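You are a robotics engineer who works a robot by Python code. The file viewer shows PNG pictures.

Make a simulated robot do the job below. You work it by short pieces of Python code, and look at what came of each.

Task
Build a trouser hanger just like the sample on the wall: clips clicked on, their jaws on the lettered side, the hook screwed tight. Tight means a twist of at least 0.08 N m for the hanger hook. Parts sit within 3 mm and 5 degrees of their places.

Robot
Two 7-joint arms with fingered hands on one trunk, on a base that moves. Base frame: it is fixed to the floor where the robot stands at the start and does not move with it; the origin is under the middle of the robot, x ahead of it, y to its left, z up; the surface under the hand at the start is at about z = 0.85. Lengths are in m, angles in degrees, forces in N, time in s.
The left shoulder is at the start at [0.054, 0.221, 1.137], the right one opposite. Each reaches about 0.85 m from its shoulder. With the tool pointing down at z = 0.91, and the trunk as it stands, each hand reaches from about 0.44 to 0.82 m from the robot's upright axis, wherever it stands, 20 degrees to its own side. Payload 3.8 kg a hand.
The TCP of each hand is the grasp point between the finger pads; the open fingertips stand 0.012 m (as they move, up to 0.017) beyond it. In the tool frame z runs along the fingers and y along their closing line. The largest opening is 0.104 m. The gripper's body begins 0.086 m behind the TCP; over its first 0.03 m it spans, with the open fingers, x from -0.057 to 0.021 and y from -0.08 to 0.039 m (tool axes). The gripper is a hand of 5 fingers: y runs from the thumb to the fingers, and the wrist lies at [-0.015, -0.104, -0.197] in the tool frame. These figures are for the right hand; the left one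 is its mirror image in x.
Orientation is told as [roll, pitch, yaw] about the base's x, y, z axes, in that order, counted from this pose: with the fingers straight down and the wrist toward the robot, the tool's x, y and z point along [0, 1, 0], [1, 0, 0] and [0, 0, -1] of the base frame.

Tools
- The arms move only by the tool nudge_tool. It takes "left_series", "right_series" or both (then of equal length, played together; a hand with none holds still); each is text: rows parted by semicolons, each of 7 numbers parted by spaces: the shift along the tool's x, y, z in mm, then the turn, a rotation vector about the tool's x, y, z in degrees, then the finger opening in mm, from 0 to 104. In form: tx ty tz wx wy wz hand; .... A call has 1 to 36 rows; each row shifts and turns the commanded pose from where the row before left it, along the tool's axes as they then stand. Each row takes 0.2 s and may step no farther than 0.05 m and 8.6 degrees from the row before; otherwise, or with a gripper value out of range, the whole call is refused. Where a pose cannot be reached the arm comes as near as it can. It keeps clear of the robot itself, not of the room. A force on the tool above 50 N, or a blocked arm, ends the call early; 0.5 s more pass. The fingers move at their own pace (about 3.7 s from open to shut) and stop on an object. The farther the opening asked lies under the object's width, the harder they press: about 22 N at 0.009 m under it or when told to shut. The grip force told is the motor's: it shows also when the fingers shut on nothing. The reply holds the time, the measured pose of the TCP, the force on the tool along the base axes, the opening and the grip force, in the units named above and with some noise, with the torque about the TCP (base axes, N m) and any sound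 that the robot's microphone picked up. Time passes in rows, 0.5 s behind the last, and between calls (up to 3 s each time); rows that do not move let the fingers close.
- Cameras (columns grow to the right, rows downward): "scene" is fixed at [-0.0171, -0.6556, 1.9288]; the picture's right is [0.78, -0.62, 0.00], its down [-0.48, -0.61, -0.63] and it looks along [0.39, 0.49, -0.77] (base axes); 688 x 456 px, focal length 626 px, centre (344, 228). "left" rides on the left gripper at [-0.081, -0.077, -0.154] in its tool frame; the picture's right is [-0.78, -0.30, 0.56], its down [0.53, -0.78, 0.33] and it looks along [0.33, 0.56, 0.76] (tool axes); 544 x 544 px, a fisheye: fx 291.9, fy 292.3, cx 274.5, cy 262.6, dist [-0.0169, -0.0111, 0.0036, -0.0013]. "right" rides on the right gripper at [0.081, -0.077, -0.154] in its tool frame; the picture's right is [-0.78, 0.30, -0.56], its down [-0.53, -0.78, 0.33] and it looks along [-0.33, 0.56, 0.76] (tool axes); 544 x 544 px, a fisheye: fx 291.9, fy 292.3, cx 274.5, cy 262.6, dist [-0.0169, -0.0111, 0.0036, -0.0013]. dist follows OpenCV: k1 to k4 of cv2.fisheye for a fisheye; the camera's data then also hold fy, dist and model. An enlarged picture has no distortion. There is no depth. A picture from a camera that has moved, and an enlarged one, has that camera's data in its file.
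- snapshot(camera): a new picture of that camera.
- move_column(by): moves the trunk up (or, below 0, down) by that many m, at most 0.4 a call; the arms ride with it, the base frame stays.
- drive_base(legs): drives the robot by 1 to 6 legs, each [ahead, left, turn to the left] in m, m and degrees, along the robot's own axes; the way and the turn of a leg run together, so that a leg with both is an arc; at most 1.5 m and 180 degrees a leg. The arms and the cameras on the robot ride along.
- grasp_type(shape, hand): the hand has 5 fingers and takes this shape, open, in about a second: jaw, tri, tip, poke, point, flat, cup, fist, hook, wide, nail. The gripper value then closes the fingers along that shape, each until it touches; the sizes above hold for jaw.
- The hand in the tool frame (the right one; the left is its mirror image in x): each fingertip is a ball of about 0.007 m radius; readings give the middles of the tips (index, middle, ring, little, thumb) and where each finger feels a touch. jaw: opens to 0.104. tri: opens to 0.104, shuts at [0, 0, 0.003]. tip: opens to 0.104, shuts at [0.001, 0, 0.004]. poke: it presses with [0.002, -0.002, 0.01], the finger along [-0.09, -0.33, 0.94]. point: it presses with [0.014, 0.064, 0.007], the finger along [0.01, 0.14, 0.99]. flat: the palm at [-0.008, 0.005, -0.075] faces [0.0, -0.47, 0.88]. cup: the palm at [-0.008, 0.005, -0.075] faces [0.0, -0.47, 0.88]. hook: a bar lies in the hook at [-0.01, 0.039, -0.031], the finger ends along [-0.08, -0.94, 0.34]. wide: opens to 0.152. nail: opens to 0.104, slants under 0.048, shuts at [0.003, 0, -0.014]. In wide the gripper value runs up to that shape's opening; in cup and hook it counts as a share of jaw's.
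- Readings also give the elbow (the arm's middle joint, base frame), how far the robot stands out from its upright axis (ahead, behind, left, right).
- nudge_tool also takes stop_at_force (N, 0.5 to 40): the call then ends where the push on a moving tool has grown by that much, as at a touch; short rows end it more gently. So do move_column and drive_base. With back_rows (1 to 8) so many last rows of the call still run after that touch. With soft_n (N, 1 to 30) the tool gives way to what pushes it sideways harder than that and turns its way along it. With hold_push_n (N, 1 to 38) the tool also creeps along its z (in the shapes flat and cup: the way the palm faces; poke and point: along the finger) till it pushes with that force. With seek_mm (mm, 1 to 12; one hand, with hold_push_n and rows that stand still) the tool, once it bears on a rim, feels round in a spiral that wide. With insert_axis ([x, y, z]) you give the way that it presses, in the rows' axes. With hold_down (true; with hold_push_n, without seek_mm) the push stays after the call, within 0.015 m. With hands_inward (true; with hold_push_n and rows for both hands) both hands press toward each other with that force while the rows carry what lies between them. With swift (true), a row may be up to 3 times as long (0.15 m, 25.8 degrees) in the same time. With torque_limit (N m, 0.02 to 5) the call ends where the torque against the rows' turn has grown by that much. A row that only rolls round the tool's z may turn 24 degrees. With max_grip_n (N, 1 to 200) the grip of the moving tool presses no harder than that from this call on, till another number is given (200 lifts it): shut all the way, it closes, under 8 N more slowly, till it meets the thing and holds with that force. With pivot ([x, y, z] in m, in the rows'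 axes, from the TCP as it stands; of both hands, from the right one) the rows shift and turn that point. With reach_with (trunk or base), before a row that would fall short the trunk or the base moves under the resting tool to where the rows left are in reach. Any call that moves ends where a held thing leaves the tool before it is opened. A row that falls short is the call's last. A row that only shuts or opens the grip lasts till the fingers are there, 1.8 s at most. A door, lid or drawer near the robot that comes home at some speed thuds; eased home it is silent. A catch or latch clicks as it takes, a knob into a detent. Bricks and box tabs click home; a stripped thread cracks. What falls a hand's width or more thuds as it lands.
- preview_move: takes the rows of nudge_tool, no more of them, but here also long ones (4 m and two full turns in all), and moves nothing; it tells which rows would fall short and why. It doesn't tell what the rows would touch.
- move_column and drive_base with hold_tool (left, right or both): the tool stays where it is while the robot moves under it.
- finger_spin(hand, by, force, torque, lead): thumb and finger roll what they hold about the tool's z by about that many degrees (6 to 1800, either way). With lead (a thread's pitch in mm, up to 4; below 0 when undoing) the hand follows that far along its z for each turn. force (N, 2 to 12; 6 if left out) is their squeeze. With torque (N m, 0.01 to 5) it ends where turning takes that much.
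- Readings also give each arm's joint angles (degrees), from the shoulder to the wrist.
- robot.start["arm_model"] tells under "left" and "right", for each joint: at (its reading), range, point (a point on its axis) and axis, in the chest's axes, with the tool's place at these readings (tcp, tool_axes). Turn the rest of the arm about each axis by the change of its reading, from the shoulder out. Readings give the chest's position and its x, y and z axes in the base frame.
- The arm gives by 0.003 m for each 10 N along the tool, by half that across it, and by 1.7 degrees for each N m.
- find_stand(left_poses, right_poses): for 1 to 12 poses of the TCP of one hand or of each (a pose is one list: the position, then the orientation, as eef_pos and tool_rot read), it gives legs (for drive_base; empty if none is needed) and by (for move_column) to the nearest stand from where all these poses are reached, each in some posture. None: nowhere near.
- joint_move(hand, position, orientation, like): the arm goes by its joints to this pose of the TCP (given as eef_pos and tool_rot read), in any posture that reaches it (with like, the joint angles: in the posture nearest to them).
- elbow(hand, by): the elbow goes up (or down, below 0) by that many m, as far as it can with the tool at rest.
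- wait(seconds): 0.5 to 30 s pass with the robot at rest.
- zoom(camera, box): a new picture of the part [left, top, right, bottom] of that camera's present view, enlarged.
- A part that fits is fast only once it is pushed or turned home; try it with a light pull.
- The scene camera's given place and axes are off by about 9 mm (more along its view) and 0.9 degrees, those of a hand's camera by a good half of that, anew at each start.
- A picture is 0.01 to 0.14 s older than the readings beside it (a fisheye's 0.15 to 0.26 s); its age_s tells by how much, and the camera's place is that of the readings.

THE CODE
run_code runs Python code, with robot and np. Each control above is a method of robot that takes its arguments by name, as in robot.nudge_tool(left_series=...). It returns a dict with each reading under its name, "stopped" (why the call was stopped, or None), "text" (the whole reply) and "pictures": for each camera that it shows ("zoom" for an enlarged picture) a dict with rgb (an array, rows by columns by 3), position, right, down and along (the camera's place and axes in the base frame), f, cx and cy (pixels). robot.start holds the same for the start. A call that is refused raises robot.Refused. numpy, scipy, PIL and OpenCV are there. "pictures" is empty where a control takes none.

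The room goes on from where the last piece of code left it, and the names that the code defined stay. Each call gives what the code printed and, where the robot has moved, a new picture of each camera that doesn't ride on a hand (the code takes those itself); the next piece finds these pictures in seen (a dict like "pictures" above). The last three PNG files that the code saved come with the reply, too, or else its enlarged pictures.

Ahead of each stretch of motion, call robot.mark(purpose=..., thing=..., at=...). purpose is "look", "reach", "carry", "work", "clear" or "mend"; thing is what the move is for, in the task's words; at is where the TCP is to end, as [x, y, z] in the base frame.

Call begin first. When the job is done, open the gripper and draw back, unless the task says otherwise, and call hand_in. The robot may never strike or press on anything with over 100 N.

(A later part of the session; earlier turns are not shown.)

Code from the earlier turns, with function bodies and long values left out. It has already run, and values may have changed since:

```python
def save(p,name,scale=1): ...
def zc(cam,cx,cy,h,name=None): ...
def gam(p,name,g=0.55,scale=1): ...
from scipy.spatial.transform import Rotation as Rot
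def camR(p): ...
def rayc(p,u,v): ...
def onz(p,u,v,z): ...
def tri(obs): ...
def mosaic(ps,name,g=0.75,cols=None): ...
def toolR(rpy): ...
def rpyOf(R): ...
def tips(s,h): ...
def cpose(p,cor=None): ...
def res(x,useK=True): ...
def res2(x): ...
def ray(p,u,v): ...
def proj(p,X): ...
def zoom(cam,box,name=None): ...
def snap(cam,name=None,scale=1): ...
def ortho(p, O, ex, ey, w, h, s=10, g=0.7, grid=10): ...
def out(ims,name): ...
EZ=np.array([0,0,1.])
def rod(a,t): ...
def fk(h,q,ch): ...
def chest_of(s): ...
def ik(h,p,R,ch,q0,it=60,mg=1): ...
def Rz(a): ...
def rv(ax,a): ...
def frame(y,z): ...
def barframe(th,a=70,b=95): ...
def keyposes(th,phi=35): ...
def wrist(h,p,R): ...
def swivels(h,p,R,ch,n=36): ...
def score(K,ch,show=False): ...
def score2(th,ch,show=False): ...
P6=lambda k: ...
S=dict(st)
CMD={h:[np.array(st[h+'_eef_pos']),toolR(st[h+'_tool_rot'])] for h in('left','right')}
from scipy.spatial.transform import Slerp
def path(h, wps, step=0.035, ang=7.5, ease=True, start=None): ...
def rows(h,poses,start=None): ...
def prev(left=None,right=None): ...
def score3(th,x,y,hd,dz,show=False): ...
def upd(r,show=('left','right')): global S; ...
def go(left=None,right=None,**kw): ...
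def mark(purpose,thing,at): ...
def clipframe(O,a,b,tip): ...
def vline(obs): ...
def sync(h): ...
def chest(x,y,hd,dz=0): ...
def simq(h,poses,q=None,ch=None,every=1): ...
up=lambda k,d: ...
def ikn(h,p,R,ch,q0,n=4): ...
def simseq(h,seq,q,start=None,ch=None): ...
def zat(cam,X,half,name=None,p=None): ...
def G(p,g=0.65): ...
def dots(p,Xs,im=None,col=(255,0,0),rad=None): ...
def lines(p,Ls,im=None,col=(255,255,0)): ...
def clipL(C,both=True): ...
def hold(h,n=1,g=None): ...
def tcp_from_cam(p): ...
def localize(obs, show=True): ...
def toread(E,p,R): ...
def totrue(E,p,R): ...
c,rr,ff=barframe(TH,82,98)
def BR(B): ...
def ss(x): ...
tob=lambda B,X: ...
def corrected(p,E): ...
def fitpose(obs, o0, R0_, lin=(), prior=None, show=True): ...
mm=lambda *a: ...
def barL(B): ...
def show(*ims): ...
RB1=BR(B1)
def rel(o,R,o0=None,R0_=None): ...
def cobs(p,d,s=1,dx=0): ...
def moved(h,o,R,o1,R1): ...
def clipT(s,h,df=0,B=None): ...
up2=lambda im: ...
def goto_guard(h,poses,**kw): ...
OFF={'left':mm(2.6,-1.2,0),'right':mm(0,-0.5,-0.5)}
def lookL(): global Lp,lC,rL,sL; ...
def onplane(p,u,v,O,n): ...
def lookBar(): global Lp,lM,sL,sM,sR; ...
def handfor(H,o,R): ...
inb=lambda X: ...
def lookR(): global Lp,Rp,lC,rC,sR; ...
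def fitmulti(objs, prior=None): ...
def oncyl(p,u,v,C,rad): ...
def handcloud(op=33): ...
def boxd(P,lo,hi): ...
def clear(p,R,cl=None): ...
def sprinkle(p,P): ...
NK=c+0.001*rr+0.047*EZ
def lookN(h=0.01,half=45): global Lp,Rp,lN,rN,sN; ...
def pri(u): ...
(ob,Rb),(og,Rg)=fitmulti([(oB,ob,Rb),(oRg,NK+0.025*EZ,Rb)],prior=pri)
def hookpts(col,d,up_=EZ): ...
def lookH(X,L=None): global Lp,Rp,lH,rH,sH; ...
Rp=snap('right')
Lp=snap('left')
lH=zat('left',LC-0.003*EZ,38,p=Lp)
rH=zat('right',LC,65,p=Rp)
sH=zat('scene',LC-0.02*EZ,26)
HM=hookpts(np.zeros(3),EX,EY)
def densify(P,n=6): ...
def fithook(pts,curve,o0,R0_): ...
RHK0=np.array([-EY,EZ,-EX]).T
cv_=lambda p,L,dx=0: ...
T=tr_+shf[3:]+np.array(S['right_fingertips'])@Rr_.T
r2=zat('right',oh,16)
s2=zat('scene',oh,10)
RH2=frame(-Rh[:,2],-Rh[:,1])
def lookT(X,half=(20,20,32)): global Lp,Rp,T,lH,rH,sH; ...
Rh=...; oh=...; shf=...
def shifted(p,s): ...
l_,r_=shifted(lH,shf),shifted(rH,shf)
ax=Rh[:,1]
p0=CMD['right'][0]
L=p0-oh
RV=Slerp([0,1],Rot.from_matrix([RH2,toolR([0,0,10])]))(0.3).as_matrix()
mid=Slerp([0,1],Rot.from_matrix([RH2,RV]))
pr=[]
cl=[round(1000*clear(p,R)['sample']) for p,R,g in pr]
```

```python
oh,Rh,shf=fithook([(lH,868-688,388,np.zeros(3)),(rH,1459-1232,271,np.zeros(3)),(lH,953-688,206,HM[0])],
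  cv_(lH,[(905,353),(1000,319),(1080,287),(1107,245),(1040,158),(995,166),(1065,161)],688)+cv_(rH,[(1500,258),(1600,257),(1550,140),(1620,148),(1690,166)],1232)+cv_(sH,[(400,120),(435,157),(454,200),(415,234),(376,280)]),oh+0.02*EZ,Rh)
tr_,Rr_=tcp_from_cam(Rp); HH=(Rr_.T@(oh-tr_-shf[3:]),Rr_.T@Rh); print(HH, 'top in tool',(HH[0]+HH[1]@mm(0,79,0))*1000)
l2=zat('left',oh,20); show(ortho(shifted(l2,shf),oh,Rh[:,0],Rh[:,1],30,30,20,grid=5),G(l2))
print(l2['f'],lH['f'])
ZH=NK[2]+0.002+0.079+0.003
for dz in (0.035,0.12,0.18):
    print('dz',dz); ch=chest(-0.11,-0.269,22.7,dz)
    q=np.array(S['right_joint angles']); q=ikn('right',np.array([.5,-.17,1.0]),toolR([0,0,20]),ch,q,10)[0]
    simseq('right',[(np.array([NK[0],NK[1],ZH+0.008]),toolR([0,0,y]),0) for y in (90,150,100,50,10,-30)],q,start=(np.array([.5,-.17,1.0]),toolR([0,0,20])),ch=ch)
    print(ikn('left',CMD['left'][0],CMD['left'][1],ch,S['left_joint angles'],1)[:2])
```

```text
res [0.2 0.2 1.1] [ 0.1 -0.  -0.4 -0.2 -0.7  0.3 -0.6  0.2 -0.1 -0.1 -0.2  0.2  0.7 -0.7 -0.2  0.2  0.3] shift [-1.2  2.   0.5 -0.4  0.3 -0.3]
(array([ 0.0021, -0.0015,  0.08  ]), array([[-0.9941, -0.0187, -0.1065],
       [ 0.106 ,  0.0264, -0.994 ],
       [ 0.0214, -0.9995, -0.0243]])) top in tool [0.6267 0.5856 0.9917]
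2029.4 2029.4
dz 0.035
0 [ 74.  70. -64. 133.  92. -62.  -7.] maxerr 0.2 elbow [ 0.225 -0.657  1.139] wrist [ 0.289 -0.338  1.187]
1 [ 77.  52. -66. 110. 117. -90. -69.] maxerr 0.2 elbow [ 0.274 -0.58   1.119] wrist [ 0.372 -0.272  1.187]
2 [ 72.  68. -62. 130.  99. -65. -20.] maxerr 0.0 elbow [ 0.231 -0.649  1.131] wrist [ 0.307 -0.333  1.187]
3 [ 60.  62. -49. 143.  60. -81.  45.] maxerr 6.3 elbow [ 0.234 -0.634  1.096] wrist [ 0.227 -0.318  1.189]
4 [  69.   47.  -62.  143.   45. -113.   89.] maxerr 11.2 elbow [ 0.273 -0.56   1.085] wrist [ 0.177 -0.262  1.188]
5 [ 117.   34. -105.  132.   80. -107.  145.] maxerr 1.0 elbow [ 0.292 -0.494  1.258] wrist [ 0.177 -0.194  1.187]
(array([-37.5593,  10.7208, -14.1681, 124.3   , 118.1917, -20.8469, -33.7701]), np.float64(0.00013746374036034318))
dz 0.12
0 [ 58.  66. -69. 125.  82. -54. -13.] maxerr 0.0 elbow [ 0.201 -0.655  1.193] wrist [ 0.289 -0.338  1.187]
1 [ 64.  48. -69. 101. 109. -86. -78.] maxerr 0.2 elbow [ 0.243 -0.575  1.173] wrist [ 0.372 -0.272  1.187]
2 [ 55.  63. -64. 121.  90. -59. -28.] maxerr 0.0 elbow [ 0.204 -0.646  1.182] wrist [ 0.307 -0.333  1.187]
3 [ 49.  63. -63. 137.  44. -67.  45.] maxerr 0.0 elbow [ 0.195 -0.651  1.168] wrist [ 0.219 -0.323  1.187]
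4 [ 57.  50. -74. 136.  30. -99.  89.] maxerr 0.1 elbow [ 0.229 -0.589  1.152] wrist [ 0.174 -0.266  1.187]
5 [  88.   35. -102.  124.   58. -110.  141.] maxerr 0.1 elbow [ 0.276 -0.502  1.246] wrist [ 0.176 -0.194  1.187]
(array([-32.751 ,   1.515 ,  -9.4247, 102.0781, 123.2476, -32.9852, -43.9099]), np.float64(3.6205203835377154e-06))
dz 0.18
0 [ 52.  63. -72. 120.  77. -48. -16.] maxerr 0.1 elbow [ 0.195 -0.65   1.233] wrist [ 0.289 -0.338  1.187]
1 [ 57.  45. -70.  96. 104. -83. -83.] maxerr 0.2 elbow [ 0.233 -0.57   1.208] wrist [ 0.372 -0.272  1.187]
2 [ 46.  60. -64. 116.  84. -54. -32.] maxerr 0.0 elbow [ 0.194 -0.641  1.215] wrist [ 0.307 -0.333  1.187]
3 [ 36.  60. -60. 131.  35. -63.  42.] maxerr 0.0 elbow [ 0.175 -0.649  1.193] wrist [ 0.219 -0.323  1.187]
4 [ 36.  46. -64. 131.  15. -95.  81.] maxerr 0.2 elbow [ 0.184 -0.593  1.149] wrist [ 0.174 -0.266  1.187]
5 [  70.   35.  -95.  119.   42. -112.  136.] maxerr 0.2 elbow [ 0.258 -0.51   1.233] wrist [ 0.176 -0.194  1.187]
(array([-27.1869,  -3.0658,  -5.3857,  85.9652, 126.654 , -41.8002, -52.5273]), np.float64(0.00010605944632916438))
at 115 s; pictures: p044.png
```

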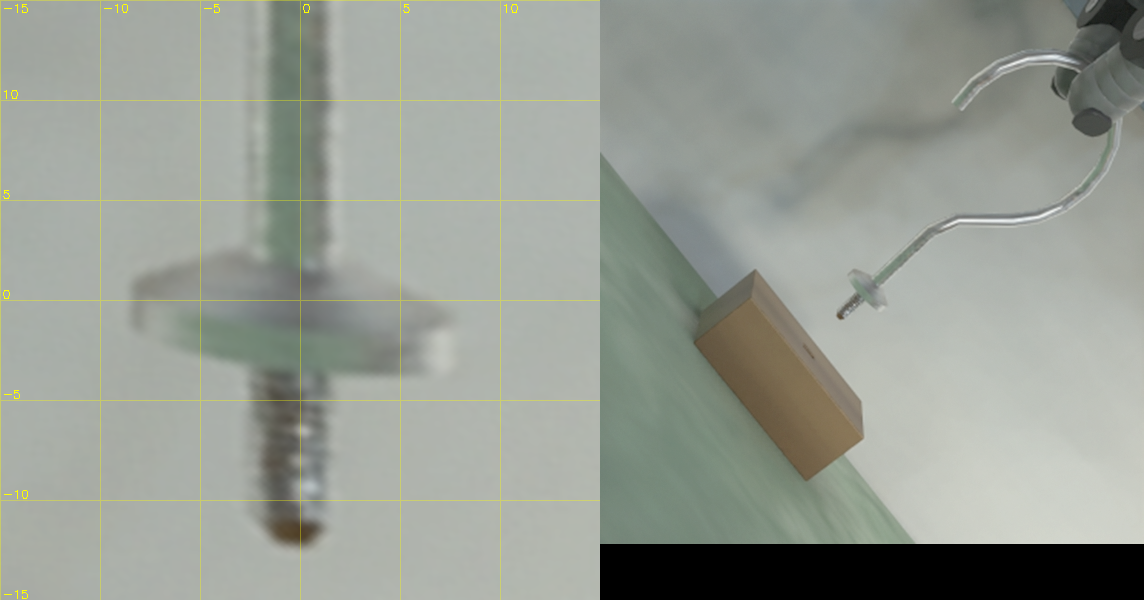

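```python
P5=np.array([.5,-.17,1.0])
for bk,dz in ((0.07,0.035),(0,0.13),(0,0.17)):
    print('back',bk,'dz',dz); ch=chest(-0.11-bk*0.92,-0.269-bk*0.386,22.7,dz)
    q=ikn('right',P5,toolR([0,0,20]),ch,np.array(S['right_joint angles']),10)[0]
    simseq('right',[(np.array([NK[0],NK[1],ZH+0.006]),toolR([0,0,y]),0) for y in (100,180,200,220,180,100,50,20,0,-20)],q,start=(P5,toolR([0,0,20])),ch=ch)
    q,e,P=ikn('left',CMD['left'][0],CMD['left'][1],ch,S['left_joint angles'],1); print(q.round(),ch[1].T@(P[3]-ch[0]),ch[1].T@(P[5]-ch[0]))
print(S['left_elbow'],S['chest position'],S['trunk travel left (down, up)'])
prev(right=[(P5,toolR([0,0,20]),0)]+[(np.array([NK[0],NK[1],ZH+0.006]),toolR([0,0,y]),0) for y in (100,150,180,200,220,240,180,100,70,50,30,10)])
```

```text
back 0.07 dz 0.035
0 [ 73.  58. -62. 114.  98. -69. -27.] maxerr 0.2 elbow [ 0.194 -0.635  1.117] wrist [ 0.307 -0.334  1.185]
1 [  94.   35.  -85.   82.  124. -104. -104.] maxerr 0.1 elbow [ 0.24  -0.516  1.167] wrist [ 0.379 -0.218  1.185]
2 [ 102.   29.  -96.   79.  126. -109. -123.] maxerr 0.2 elbow [ 0.241 -0.487  1.196] wrist [ 0.367 -0.183  1.185]
3 [ 107.   24. -104.   79.  124. -113. -141.] maxerr 0.2 elbow [ 0.238 -0.464  1.22 ] wrist [ 0.345 -0.155  1.185]
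4 [  99.   35.  -92.   82.  128. -102. -106.] maxerr 0.2 elbow [ 0.24  -0.517  1.184] wrist [ 0.379 -0.218  1.185]
5 [ 80.  60. -69. 114. 101. -66. -27.] maxerr 0.1 elbow [ 0.195 -0.639  1.134] wrist [ 0.307 -0.333  1.185]
6 [ 78.  61. -68. 131.  62. -71.  42.] maxerr 0.0 elbow [ 0.19  -0.646  1.13 ] wrist [ 0.219 -0.323  1.185]
7 [ 86.  53. -78. 132.  52. -90.  78.] maxerr 0.1 elbow [ 0.213 -0.608  1.144] wrist [ 0.181 -0.283  1.185]
8 [100.  46. -91. 129.  57. -99. 103.] maxerr 0.2 elbow [ 0.228 -0.572  1.186] wrist [ 0.17  -0.248  1.185]
9 [ 114.   37. -105.  122.   70. -101.  126.] maxerr 0.2 elbow [ 0.23  -0.53   1.243] wrist [ 0.171 -0.212  1.185]
[-22.  16. -18. 117. 115. -13. -22.] [-0.0386  0.2952 -0.2728] [ 0.2651  0.1696 -0.2933]
back 0 dz 0.13
0 [ 56.  63. -67. 119.  90. -57. -29.] maxerr 0.0 elbow [ 0.203 -0.646  1.193] wrist [ 0.307 -0.333  1.185]
1 [  74.   39.  -83.   90.  113.  -97. -105.] maxerr 0.2 elbow [ 0.262 -0.525  1.209] wrist [ 0.379 -0.218  1.185]
2 [  83.   33.  -95.   87.  116. -101. -121.] maxerr 0.2 elbow [ 0.271 -0.494  1.237] wrist [ 0.367 -0.183  1.185]
3 [  89.   28. -103.   87.  115. -104. -137.] maxerr 0.1 elbow [ 0.274 -0.467  1.262] wrist [ 0.345 -0.155  1.185]
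4 [  81.   39.  -92.   90.  118.  -93. -106.] maxerr 0.2 elbow [ 0.266 -0.524  1.231] wrist [ 0.379 -0.218  1.185]
5 [ 58.  63. -70. 119.  90. -56. -29.] maxerr 0.0 elbow [ 0.204 -0.646  1.198] wrist [ 0.307 -0.333  1.185]
6 [ 49.  63. -65. 135.  43. -65.  45.] maxerr 0.0 elbow [ 0.192 -0.651  1.178] wrist [ 0.219 -0.323  1.185]
7 [ 50.  53. -70. 136.  29. -90.  77.] maxerr 0.0 elbow [ 0.211 -0.61   1.154] wrist [ 0.181 -0.283  1.185]
8 [  60.   46.  -79.  133.   30. -104.  100.] maxerr 0.2 elbow [ 0.235 -0.571  1.164] wrist [ 0.17  -0.248  1.185]
9 [  76.   39.  -93.  127.   45. -111.  126.] maxerr 0.2 elbow [ 0.262 -0.527  1.209] wrist [ 0.171 -0.212  1.185]
[-32.   1.  -9.  99. 124. -34. -45.] [-0.0901  0.22   -0.263 ] [ 0.1973  0.1695 -0.4157]
back 0 dz 0.17
0 [ 52.  61. -69. 117.  87. -53. -31.] maxerr 0.0 elbow [ 0.2   -0.643  1.219] wrist [ 0.307 -0.333  1.185]
1 [  70.   37.  -83.   88.  109.  -95. -107.] maxerr 0.2 elbow [ 0.258 -0.521  1.229] wrist [ 0.379 -0.218  1.185]
2 [  78.   32.  -94.   85.  111.  -99. -123.] maxerr 0.2 elbow [ 0.268 -0.49   1.254] wrist [ 0.367 -0.183  1.185]
3 [  84.   27. -103.   85.  110. -102. -139.] maxerr 0.1 elbow [ 0.272 -0.462  1.277] wrist [ 0.345 -0.155  1.185]
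4 [  76.   37.  -91.   88.  114.  -91. -109.] maxerr 0.2 elbow [ 0.263 -0.52   1.249] wrist [ 0.379 -0.218  1.185]
5 [ 52.  61. -70. 117.  87. -53. -31.] maxerr 0.0 elbow [ 0.2   -0.643  1.22 ] wrist [ 0.307 -0.333  1.185]
6 [ 40.  61. -64. 132.  36. -62.  44.] maxerr 0.0 elbow [ 0.181 -0.65   1.195] wrist [ 0.219 -0.323  1.185]
7 [ 39.  51. -65. 133.  20. -87.  74.] maxerr 0.2 elbow [ 0.188 -0.611  1.16 ] wrist [ 0.181 -0.283  1.185]
8 [  43.   44.  -70.  130.   18. -103.   93.] maxerr 0.2 elbow [ 0.202 -0.574  1.15 ] wrist [ 0.17  -0.248  1.185]
9 [  59.   38.  -84.  124.   31. -112.  120.] maxerr 0.2 elbow [ 0.239 -0.534  1.188] wrist [ 0.171 -0.212  1.185]
[-28.  -2.  -6.  89. 126. -40. -51.] [-0.0725  0.2057 -0.2705] [ 0.1974  0.1694 -0.4557]
[-0.3385, -0.0742, 0.9505] [-0.1085, -0.2668, 1.1794] [-0.251, 0.205]
right hand would fall short: row 12, 13 (row 12: joint 4 at its end (1 is at the shoulder); short by 0.003 m and 19.0 degrees; another posture of the arm reaches the last pose; with reach_with the robot looks for a place from which the rows are in reach)
right fingertips at the last pose, as now bent (base frame): [[0.282, -0.23, 0.983], [0.273, -0.242, 1.042], [0.274, -0.258, 1.049], [0.276, -0.269, 1.055], [0.268, -0.234, 0.984]]
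at 115 s; pictures: scene
```

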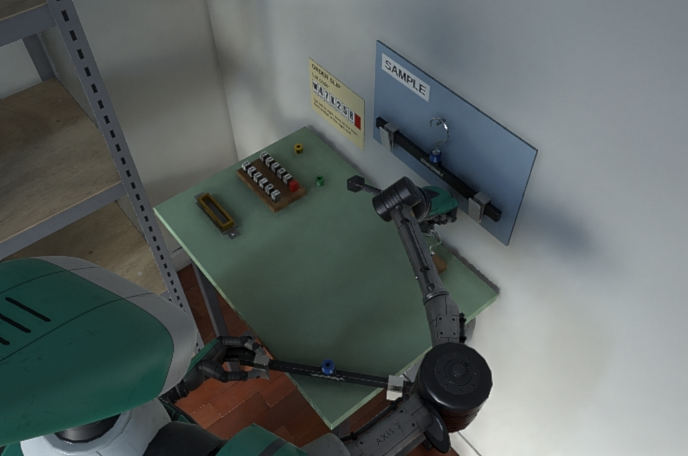

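```python
NK=ob+Rb@mm(0,47,0); print(NK)
def hookR(yaw):   # hook upright, for a hand yaw of about this
    return Rz(yaw+6)@RHK0
def handhook(yaw,h,H=None,xy=None):
    return handfor(H or HH,(NK if xy is None else xy)+(0.012+h)*EZ,hookR(yaw))
p0,R0_=CMD['right']
wp=[(p0+mm(-25,-3,6),R0_,0)]
for t,y in ((0.3,45),(0.6,100),(0.85,150),(1,200)):
    p,R=handhook(y,0.014+0.006*(1-t),xy=NK*t+(1-t)*np.array([0.57,-0.17,NK[2]])); wp.append((p,R,0))
pr=path('right',wp,step=0.016,ang=7.8); pr+=[pr[-1]]; print(len(pr))
t=robot.preview_move(right_series=rows('right',pr))['text']; print(t)
if 'every row' in t:
    r=go(right=pr)
    if not r['stopped']:
        r=upd(robot.move_column(by=0.08,hold_tool='both')); print(S['chest position'],S['left_elbow'],S['right_elbow'])
    lookT(NK+0.045*EZ,(28,50,52)); show(G(sH),G(lH),G(rH))
```

```text
[ 0.2733 -0.2337  0.8976]
29
every row is in reach
right fingertips at the last pose, as now bent (base frame): [[0.268, -0.235, 0.999], [0.277, -0.223, 1.058], [0.274, -0.207, 1.066], [0.27, -0.197, 1.072], [0.281, -0.23, 1.0]]
t 120.9 stopped: None {'left_touch': [[-0.006, 0.0143, 0.0039], [0.0106, 0.0141, 0.0038], None, None, [-0.0015, -0.0149, 0.0027]], 'right_touch': [[0.0008, 0.003, 0.0026], None, None, None, [0.0006, -0.0014, 0.0033]], "right joints allow a turn about the tool's z of": [150.0, -70.0], 'stops so far': 3}
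  right [ 0.2753 -0.2324  1.0021] [-1.0, -1.8, -160.1] off cmd mm [ 1.6  0.6 -1.5] deg [-0.2  0.2 -0. ]
    F [0.1, 0.1, -0.5] M [0.02, 0.02, -0.01] gap 0.0 grip 3.8 q [93.2, 37.9, -82.7, 97.8, 125.1, -110.6, -109.1]
t 122.9 stopped: None {'left_touch': [[-0.0063, 0.0145, 0.0037], [0.0114, 0.0159, 0.0038], None, None, [-0.0012, -0.0152, 0.0031]], 'right_touch': [[0.001, 0.0021, 0.0035], None, None, None, [0.0, -0.0022, 0.0036]], 'stops so far': 3}
  left [ 0.1819 -0.1369  0.8675] [-89.0, -1.6, 40.0] off cmd mm [ 1.  -2.1 -3.7] deg [0.3 0.  0.2]
    F [-0.4, -0.8, 0.8] M [0.01, -0.05, -0.03] gap 0.0218 grip 21.0 q [-33.2, 1.4, -10.0, 103.5, 124.0, -32.9, -45.7]
  right [ 0.2736 -0.2328  1.0021] [-1.1, -1.7, -160.2] off cmd mm [-0.1  0.2 -1.5] deg [-0.   0.2 -0.1]
    F [1.2, 0.2, -1.0] M [-0.03, 0.05, 0.02] gap 0.0 grip 4.1 q [84.1, 35.5, -88.9, 91.8, 117.4, -104.9, -117.6]
[-0.1267, -0.274, 1.2594] [-0.3112, -0.1081, 1.0057] [0.2805, -0.4987, 1.2196]
cam tcp - cmd [ 1.08    1.1433 -0.5084]
at 123 s; pictures: scene, p045.png
```

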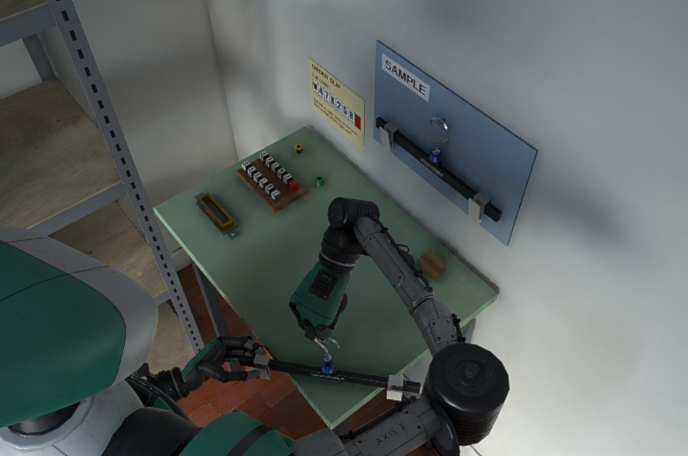

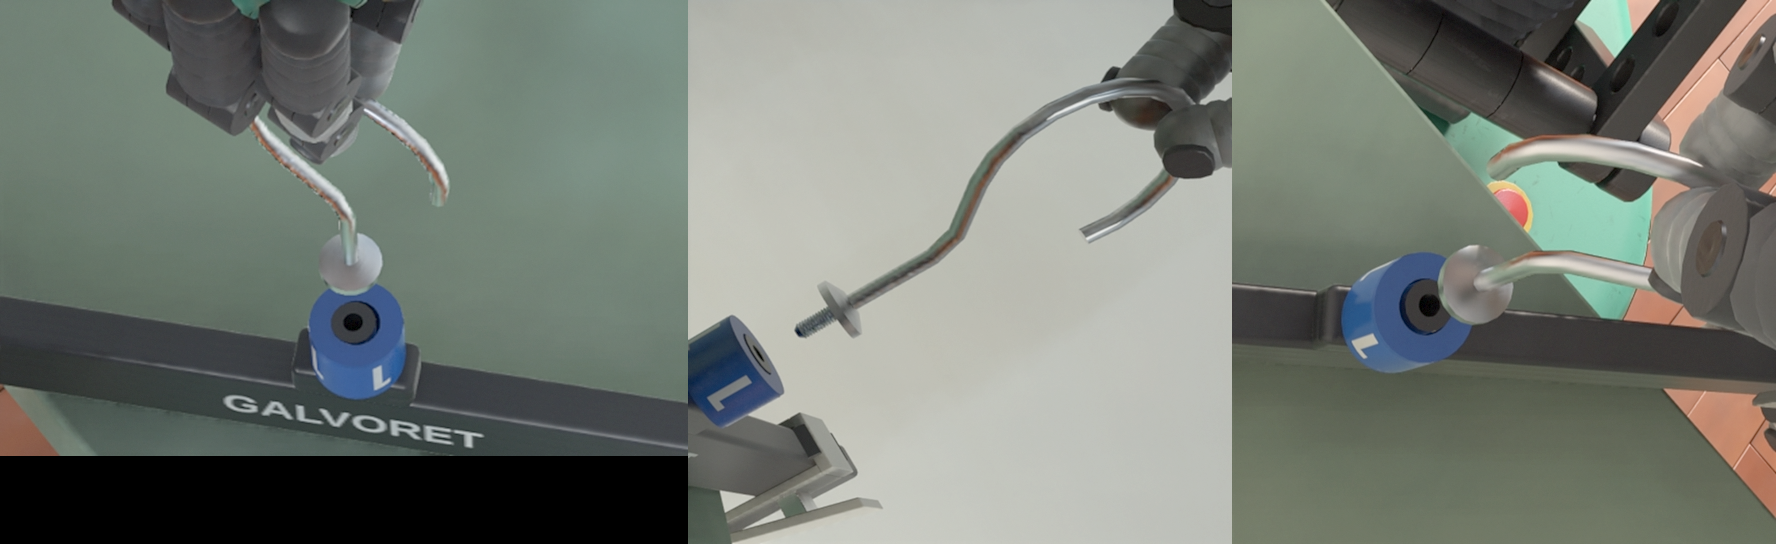

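```python
def close(h=0.012):
    global s2,l2,r2
    X=NK+h*EZ; s2=zat('scene',X,19); l2=zat('left',X,22,p=Lp); r2=zat('right',X,22,p=Rp)
    show(*[up2(G(p,.55)[p['rgb'].shape[0]//2-150:p['rgb'].shape[0]//2+150,p['rgb'].shape[1]//2-150:p['rgb'].shape[1]//2+150]) for p in(s2,l2,r2)])
def cp(k,u,v):
    p=(s2,l2,r2)[k]; H,W=p['rgb'].shape[:2]; return (p,(u-600*k+.5)/2-.5+W//2-150,(v+.5)/2-.5+H//2-150)
close()
```

```text
at 123 s; pictures: p046.png
```

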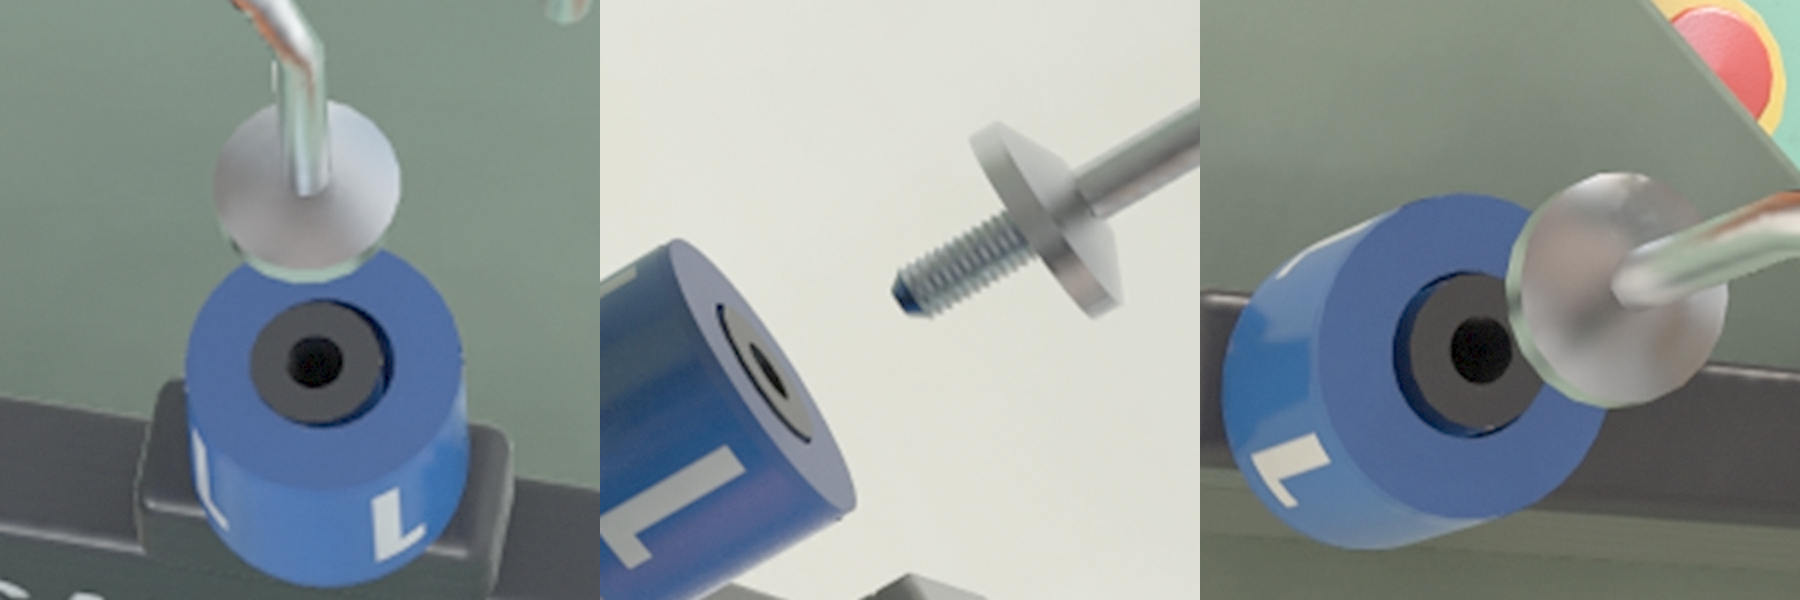

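```python
def anchor(hole):
    # shifts of the hand cameras that put the hole at one point
    X=onz(*hole[0],NK[2]) if hole[0] else NK; sh=[]
    for h_ in hole[1:]:
        if h_: o,d=ray(*h_); sh+=list(X-(o+d*((X-o)@d)))
        else: sh+=[0,0,0]
    return X,np.array(sh)
sft=lambda o_,s:(shifted(o_[0],s),)+tuple(o_[1:])
NK,sh=anchor([cp(0,315,362),cp(1,769,371),cp(2,1481,350)]); print(NK,sh*1000)
col,e=tri([sft(cp(0,307,183),sh),sft(cp(1,1061,212),sh),sft(cp(2,1624,286),sh)]); print('collar',RB1.T@(col-NK)*1000,e)
oh,Rh,shf=fithook([sft(cp(0,307,183),sh)+(np.zeros(3),),sft(cp(1,1061,212),sh)+(np.zeros(3),),sft(cp(2,1624,286),sh)+(np.zeros(3),),sft(cp(1,899,304),sh)+(mm(0,-12,0),)],
  [sft(o_,sh) for o_ in cv_(lH,[(900,276),(1010,143),(1080,98),(1150,89),(1130,213)],688)+cv_(rH,[(1620,272),(1580,148),(1660,162),(1530,152)],1232)+cv_(sH,[(270,146),(385,118),(425,155)])],col,hookR(200))
print('tip',RB1.T@(oh+Rh@mm(0,-12,0)-NK)*1000,'axis',np.degrees(RB1.T@Rh[:,1]),'top',RB1.T@(oh+Rh@mm(0,79,0)-NK)*1000)
o,d=ray(*sft(cp(1,899,304),sh)); print('tip by left',RB1.T@(onplane(*sft(cp(1,899,304),sh),col,rr)-NK)*1000)
print('tips mid',RB1.T@((T[0]+T[4])/2+sh[3:]-NK)*1000)
```

```text
[ 0.2739 -0.2328  0.8976] [ 0.4228  1.4505 -2.4242  1.3246 -1.7961 -0.9424]
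collar [ 0.267  22.8425 -0.6974] [np.float64(2.3), np.float64(1.4), np.float64(1.1)]
res [0.6 0.1 0.3 0.1] [ 0.2 -0.1 -0.4  0.3 -0.1  0.1 -0.  -0.3  0.3 -0.5  0.2 -0.3] shift [1.2 2.3 1.8 0.8 2.4 0.8]
tip [-0.33   11.4858 -2.2229] axis [-0.8611 57.2886  0.29  ] top [ -1.6976 102.4744  -1.7623]
tip by left [0.267  9.7207 0.3141]
tips mid [  2.1024 100.2877  -0.8301]
at 123 s; pictures: none, as the robot has not moved
```

```python
p0,R0_=CMD['right']
r=go(right=[(p0-d/1000*EZ,R0_,0) for d in (1.5,3.5,5,6,6,6,6)])
lookT(NK+0.045*EZ,(28,50,52)); show(G(sH),G(lH),G(rH)); close(0.008)
```

```text
t 124.5 stopped: None {'left_mean force': [0.49, -0.19, 2.13], 'left_touch': [[-0.006, 0.0148, 0.0043], [0.0102, 0.0154, 0.0034], None, None, [-0.0012, -0.0147, 0.0037]], 'right_mean force': [-0.05, 0.04, 0.12], 'right_touch': [[0.0011, 0.0019, 0.0034], None, None, None, [-0.0003, -0.0016, 0.0035]], "right joints allow a turn about the tool's z of": [260.0, -70.0], 'stops so far': 3}
  right [ 0.2738 -0.2319  0.9978] [-1.1, -1.7, -160.2] off cmd mm [0.1 1.1 0.2] deg [-0.   0.2 -0.1]
    F [0.0, -0.1, 0.2] M [0.03, 0.0, -0.04] gap 0.0 grip 4.4 q [83.6, 35.4, -89.0, 91.7, 116.9, -104.5, -117.7]
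cam tcp - cmd [0.7279 0.4784 0.0211]
at 125 s; pictures: scene, p047.png, p048.png
```

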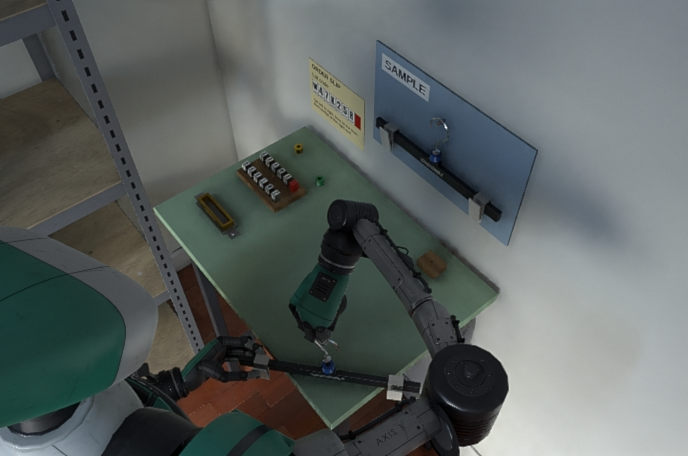

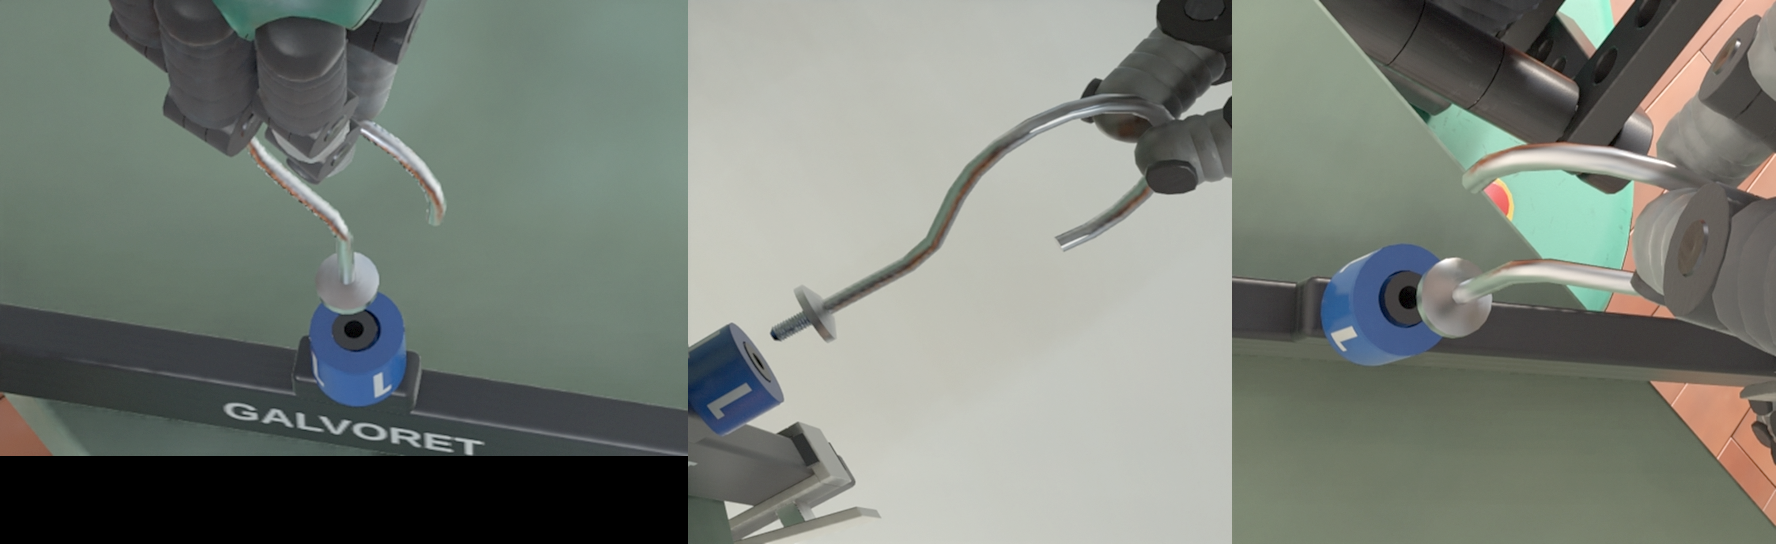

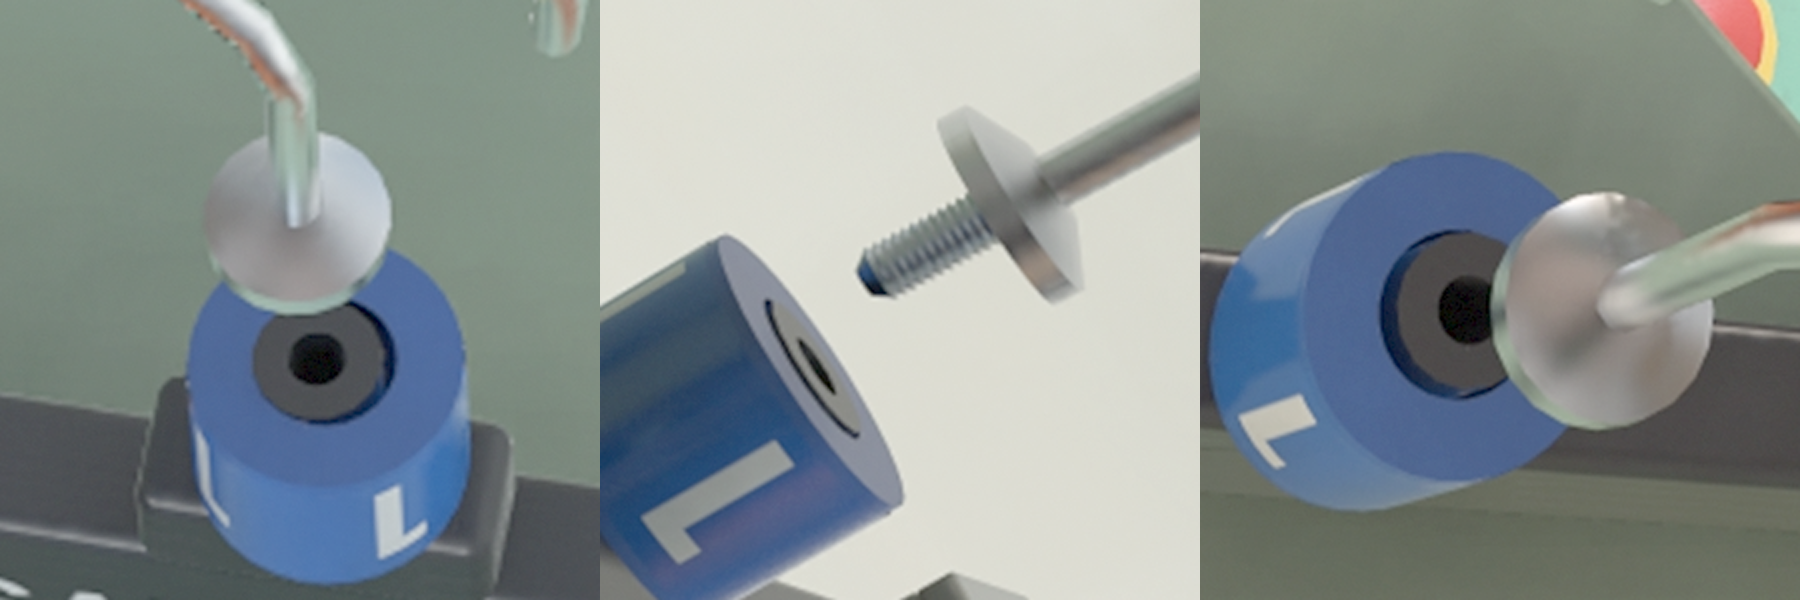

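```python
NK,sh=anchor([cp(0,317,359),cp(1,817,366),cp(2,1469,311)]); print(NK,sh*1000)
C3=[sft(o_,sh) for o_ in (cp(0,297,215),cp(1,1025,197),cp(2,1609,306))]
col,e=tri(C3); print('collar',RB1.T@(col-NK)*1000,e)
oh,Rh,shf=fithook([o_+(np.zeros(3),) for o_ in C3]+[sft(cp(1,862,281),sh)+(mm(0,-12,0),)],
  [sft(o_,sh) for o_ in cv_(lH,[(880,281),(990,155),(1060,115),(1125,103),(1105,224)],688)+cv_(rH,[(1600,277),(1560,155),(1640,168),(1510,161)],1232)+cv_(sH,[(268,168),(383,140),(421,175)])],col,hookR(200))
print('tip',RB1.T@(oh+Rh@mm(0,-12,0)-NK)*1000,'axis',np.degrees(RB1.T@Rh[:,1]),'top',RB1.T@(oh+Rh@mm(0,79,0)-NK)*1000)
print('tip by left',RB1.T@(onplane(*sft(cp(1,862,281),sh),col,rr)-NK)*1000)
print('tips mid',RB1.T@((T[0]+T[4])/2+sh[3:]-NK)*1000)
```

```text
[ 0.2742 -0.2327  0.8976] [ 0.6397  1.4607 -1.4122  0.2431  0.394  -0.0271]
collar [-1.5066 17.9292 -2.4612] [np.float64(0.1), np.float64(0.1), np.float64(0.1)]
res [0.1 0.1 0.2 0.2] [ 0.2 -0.2 -0.   0.1 -0.2 -0.   0.1 -0.3 -0.  -0.2 -0.1  0. ] shift [-0.   0.4 -0.2  0.3  0.   0.4]
tip [-1.6899  5.6063 -2.9976] axis [ 0.1544 57.2674  1.7979] top [-1.4447 96.5612 -0.1421]
tip by left [-1.5066  5.7917 -2.992 ]
tips mid [-0.5648 95.5335 -0.9892]
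at 125 s; pictures: none, as the robot has not moved
```

```python
D=Rot.from_rotvec(np.cross(Rh[:,1],EZ)).as_matrix(); tip=oh+Rh@mm(0,-12,0)
pa,Ra=moved('right',tip,Rh,NK+0.0012*EZ,D@Rh)
pr=path('right',[(pa,Ra,0)],step=0.0012,ease=False)+[(pa,Ra,0)]*3
r=go(right=pr)
lookT(NK+0.04*EZ,(28,50,52)); close(0.006)
```

```text
t 126.1 stopped: None {'left_mean force': [0.16, 0.02, 2.14], 'left_touch': [[-0.0061, 0.0148, 0.0042], [0.0119, 0.0158, 0.0041], None, None, [-0.001, -0.0152, 0.0037]], 'right_mean force': [-0.22, 0.08, -0.25], 'right_touch': [[0.0011, 0.0018, 0.0031], None, None, None, [0.0019, -0.0019, 0.0034]], "right joints allow a turn about the tool's z of": [260.0, -70.0], 'stops so far': 3}
  right [ 0.2757 -0.2332  0.9932] [-0.4, -2.9, -160.2] off cmd mm [ 1.1  0.9 -0. ] deg [ 0.2 -0.2 -0.1]
    F [0.2, -0.3, 0.1] M [0.0, -0.03, -0.01] gap 0.0 grip 4.0 q [83.1, 34.6, -89.4, 89.8, 117.1, -105.5, -118.2]
cam tcp - cmd [ 1.5009  1.2481 -1.0561]
at 126 s; pictures: scene, p049.png
```

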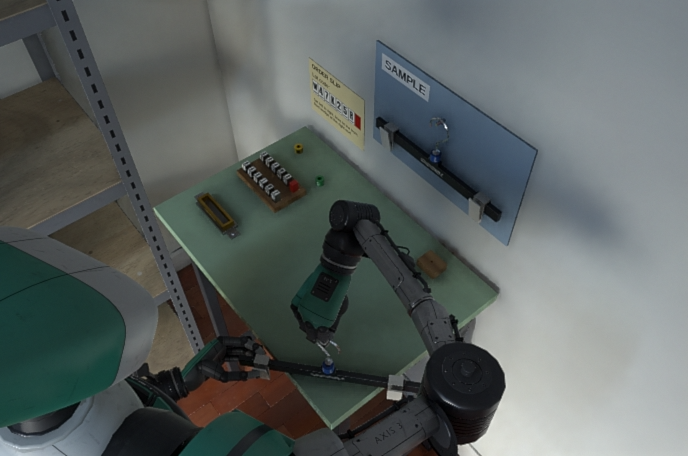

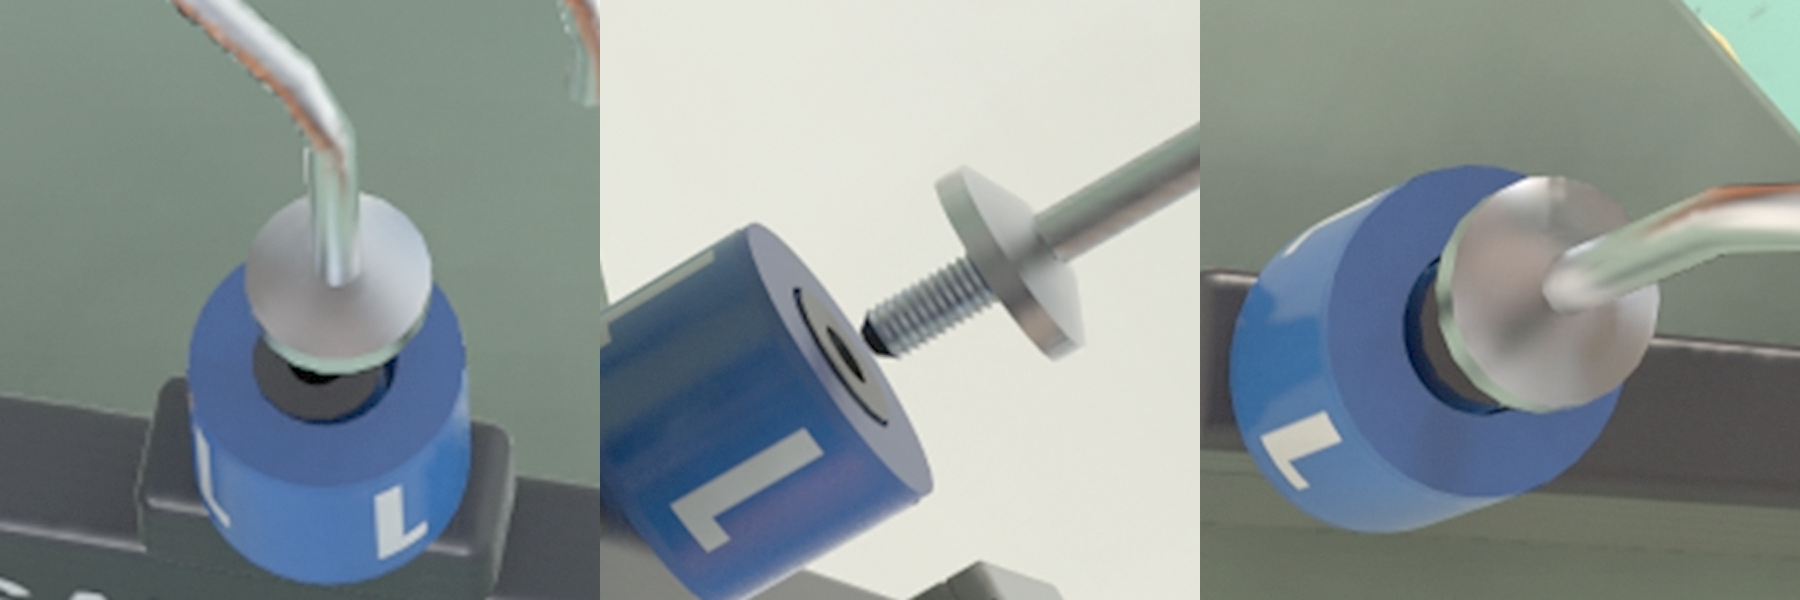

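```python
NK,sh=anchor([cp(0,317,359),cp(1,847,354),cp(2,1490,326)])
C3=[sft(o_,sh) for o_ in (cp(0,338,276),cp(1,1024,255),cp(2,1556,289))]
col,e=tri(C3); tip=onplane(*sft(cp(1,866,342),sh),col,rr); print('collar',RB1.T@(col-NK)*1000,e,'tip',RB1.T@(tip-NK)*1000)
d=(NK-tip)*0.9; d[2]=-0.0005
p0,Ra=CMD['right']; r=go(right=[(p0+d/2,Ra,0)]+[(p0+d,Ra,0)]*3)
lookT(NK+0.04*EZ,(28,50,52)); close(0.006)
```

```text
collar [ 1.8586 13.3381 -0.4253] [np.float64(0.1), np.float64(0.1), np.float64(0.1)] tip [ 1.8586  1.1708 -0.634 ]
t 127.0 stopped: None {'left_mean force': [0.23, 0.28, 2.19], 'left_touch': [[-0.0067, 0.0153, 0.0041], [0.0114, 0.0154, 0.0045], None, None, [-0.0012, -0.0142, 0.0032]], 'right_mean force': [-0.34, 0.06, -0.44], 'right_touch': [[0.0013, 0.0016, 0.0032], None, None, None, [0.0016, -0.0018, 0.0033]], "right joints allow a turn about the tool's z of": [260.0, -70.0], 'stops so far': 3}
  right [ 0.2755 -0.2332  0.9929] [-0.4, -2.9, -160.2] off cmd mm [ 2.5 -0.   0.2] deg [ 0.2 -0.2 -0.1]
    F [-0.1, 0.0, -0.1] M [0.0, -0.01, 0.02] gap 0.0 grip 4.6 q [83.1, 34.5, -89.4, 89.9, 117.1, -105.4, -118.1]
cam tcp - cmd [ 1.6981  0.5644 -0.2278]
at 127 s; pictures: scene, p050.png
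```

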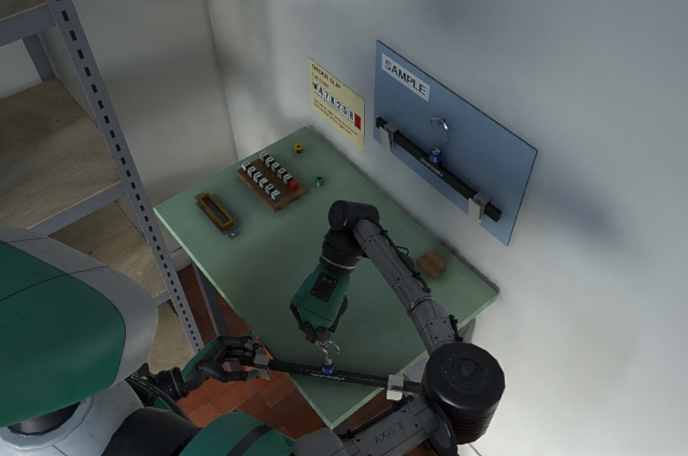

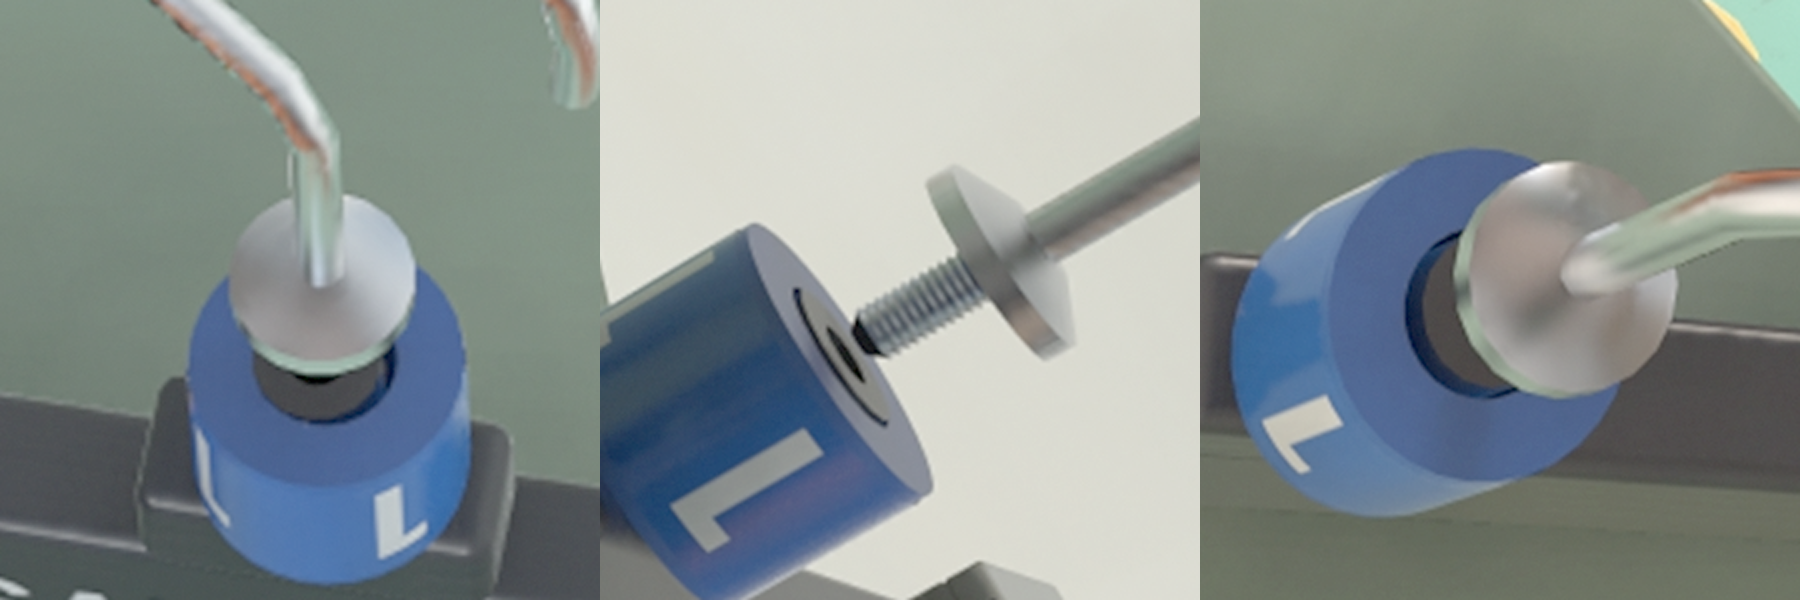

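```python
p0,Ra=CMD['right']; p0=p0-0.0004*rr+0.0007*ff
OFF['right']=mm(1.5,0.3,0)
r=goto_guard('right',[(p0-d/1000*EZ,Ra,0) for d in (0.2,0.6,1.1,1.6,2.1,2.6,3.1,3.1,3.1,3.1)],stop_at_force=1.5)
lookT(NK+0.04*EZ,(28,50,52)); close(0.006)
```

```text
t 129.4 stopped: None {'left_mean force': [-0.32, 0.27, 1.93], 'left_touch': [[-0.0067, 0.0144, 0.0036], [0.0112, 0.0142, 0.0035], None, None, [-0.0004, -0.0162, 0.0031]], 'right_mean force': [0.11, 0.03, 1.34], 'right_touch': [[0.0009, 0.0018, 0.003], None, None, None, [0.0005, -0.0023, 0.0033]], "right joints allow a turn about the tool's z of": [260.0, -70.0], 'stops so far': 3}
  right [ 0.2723 -0.2326  0.9899] [-0.4, -2.9, -160.2] off cmd mm [0.1 0.7 0.3] deg [ 0.2 -0.2 -0.1]
    F [0.9, 0.1, 1.1] M [-0.01, -0.02, -0.03] gap 0.0 grip 4.0 q [82.8, 34.5, -89.4, 90.3, 116.9, -105.1, -117.9]
cam tcp - cmd [0.9627 0.436  0.5947]
at 129 s; pictures: scene, p051.png
```

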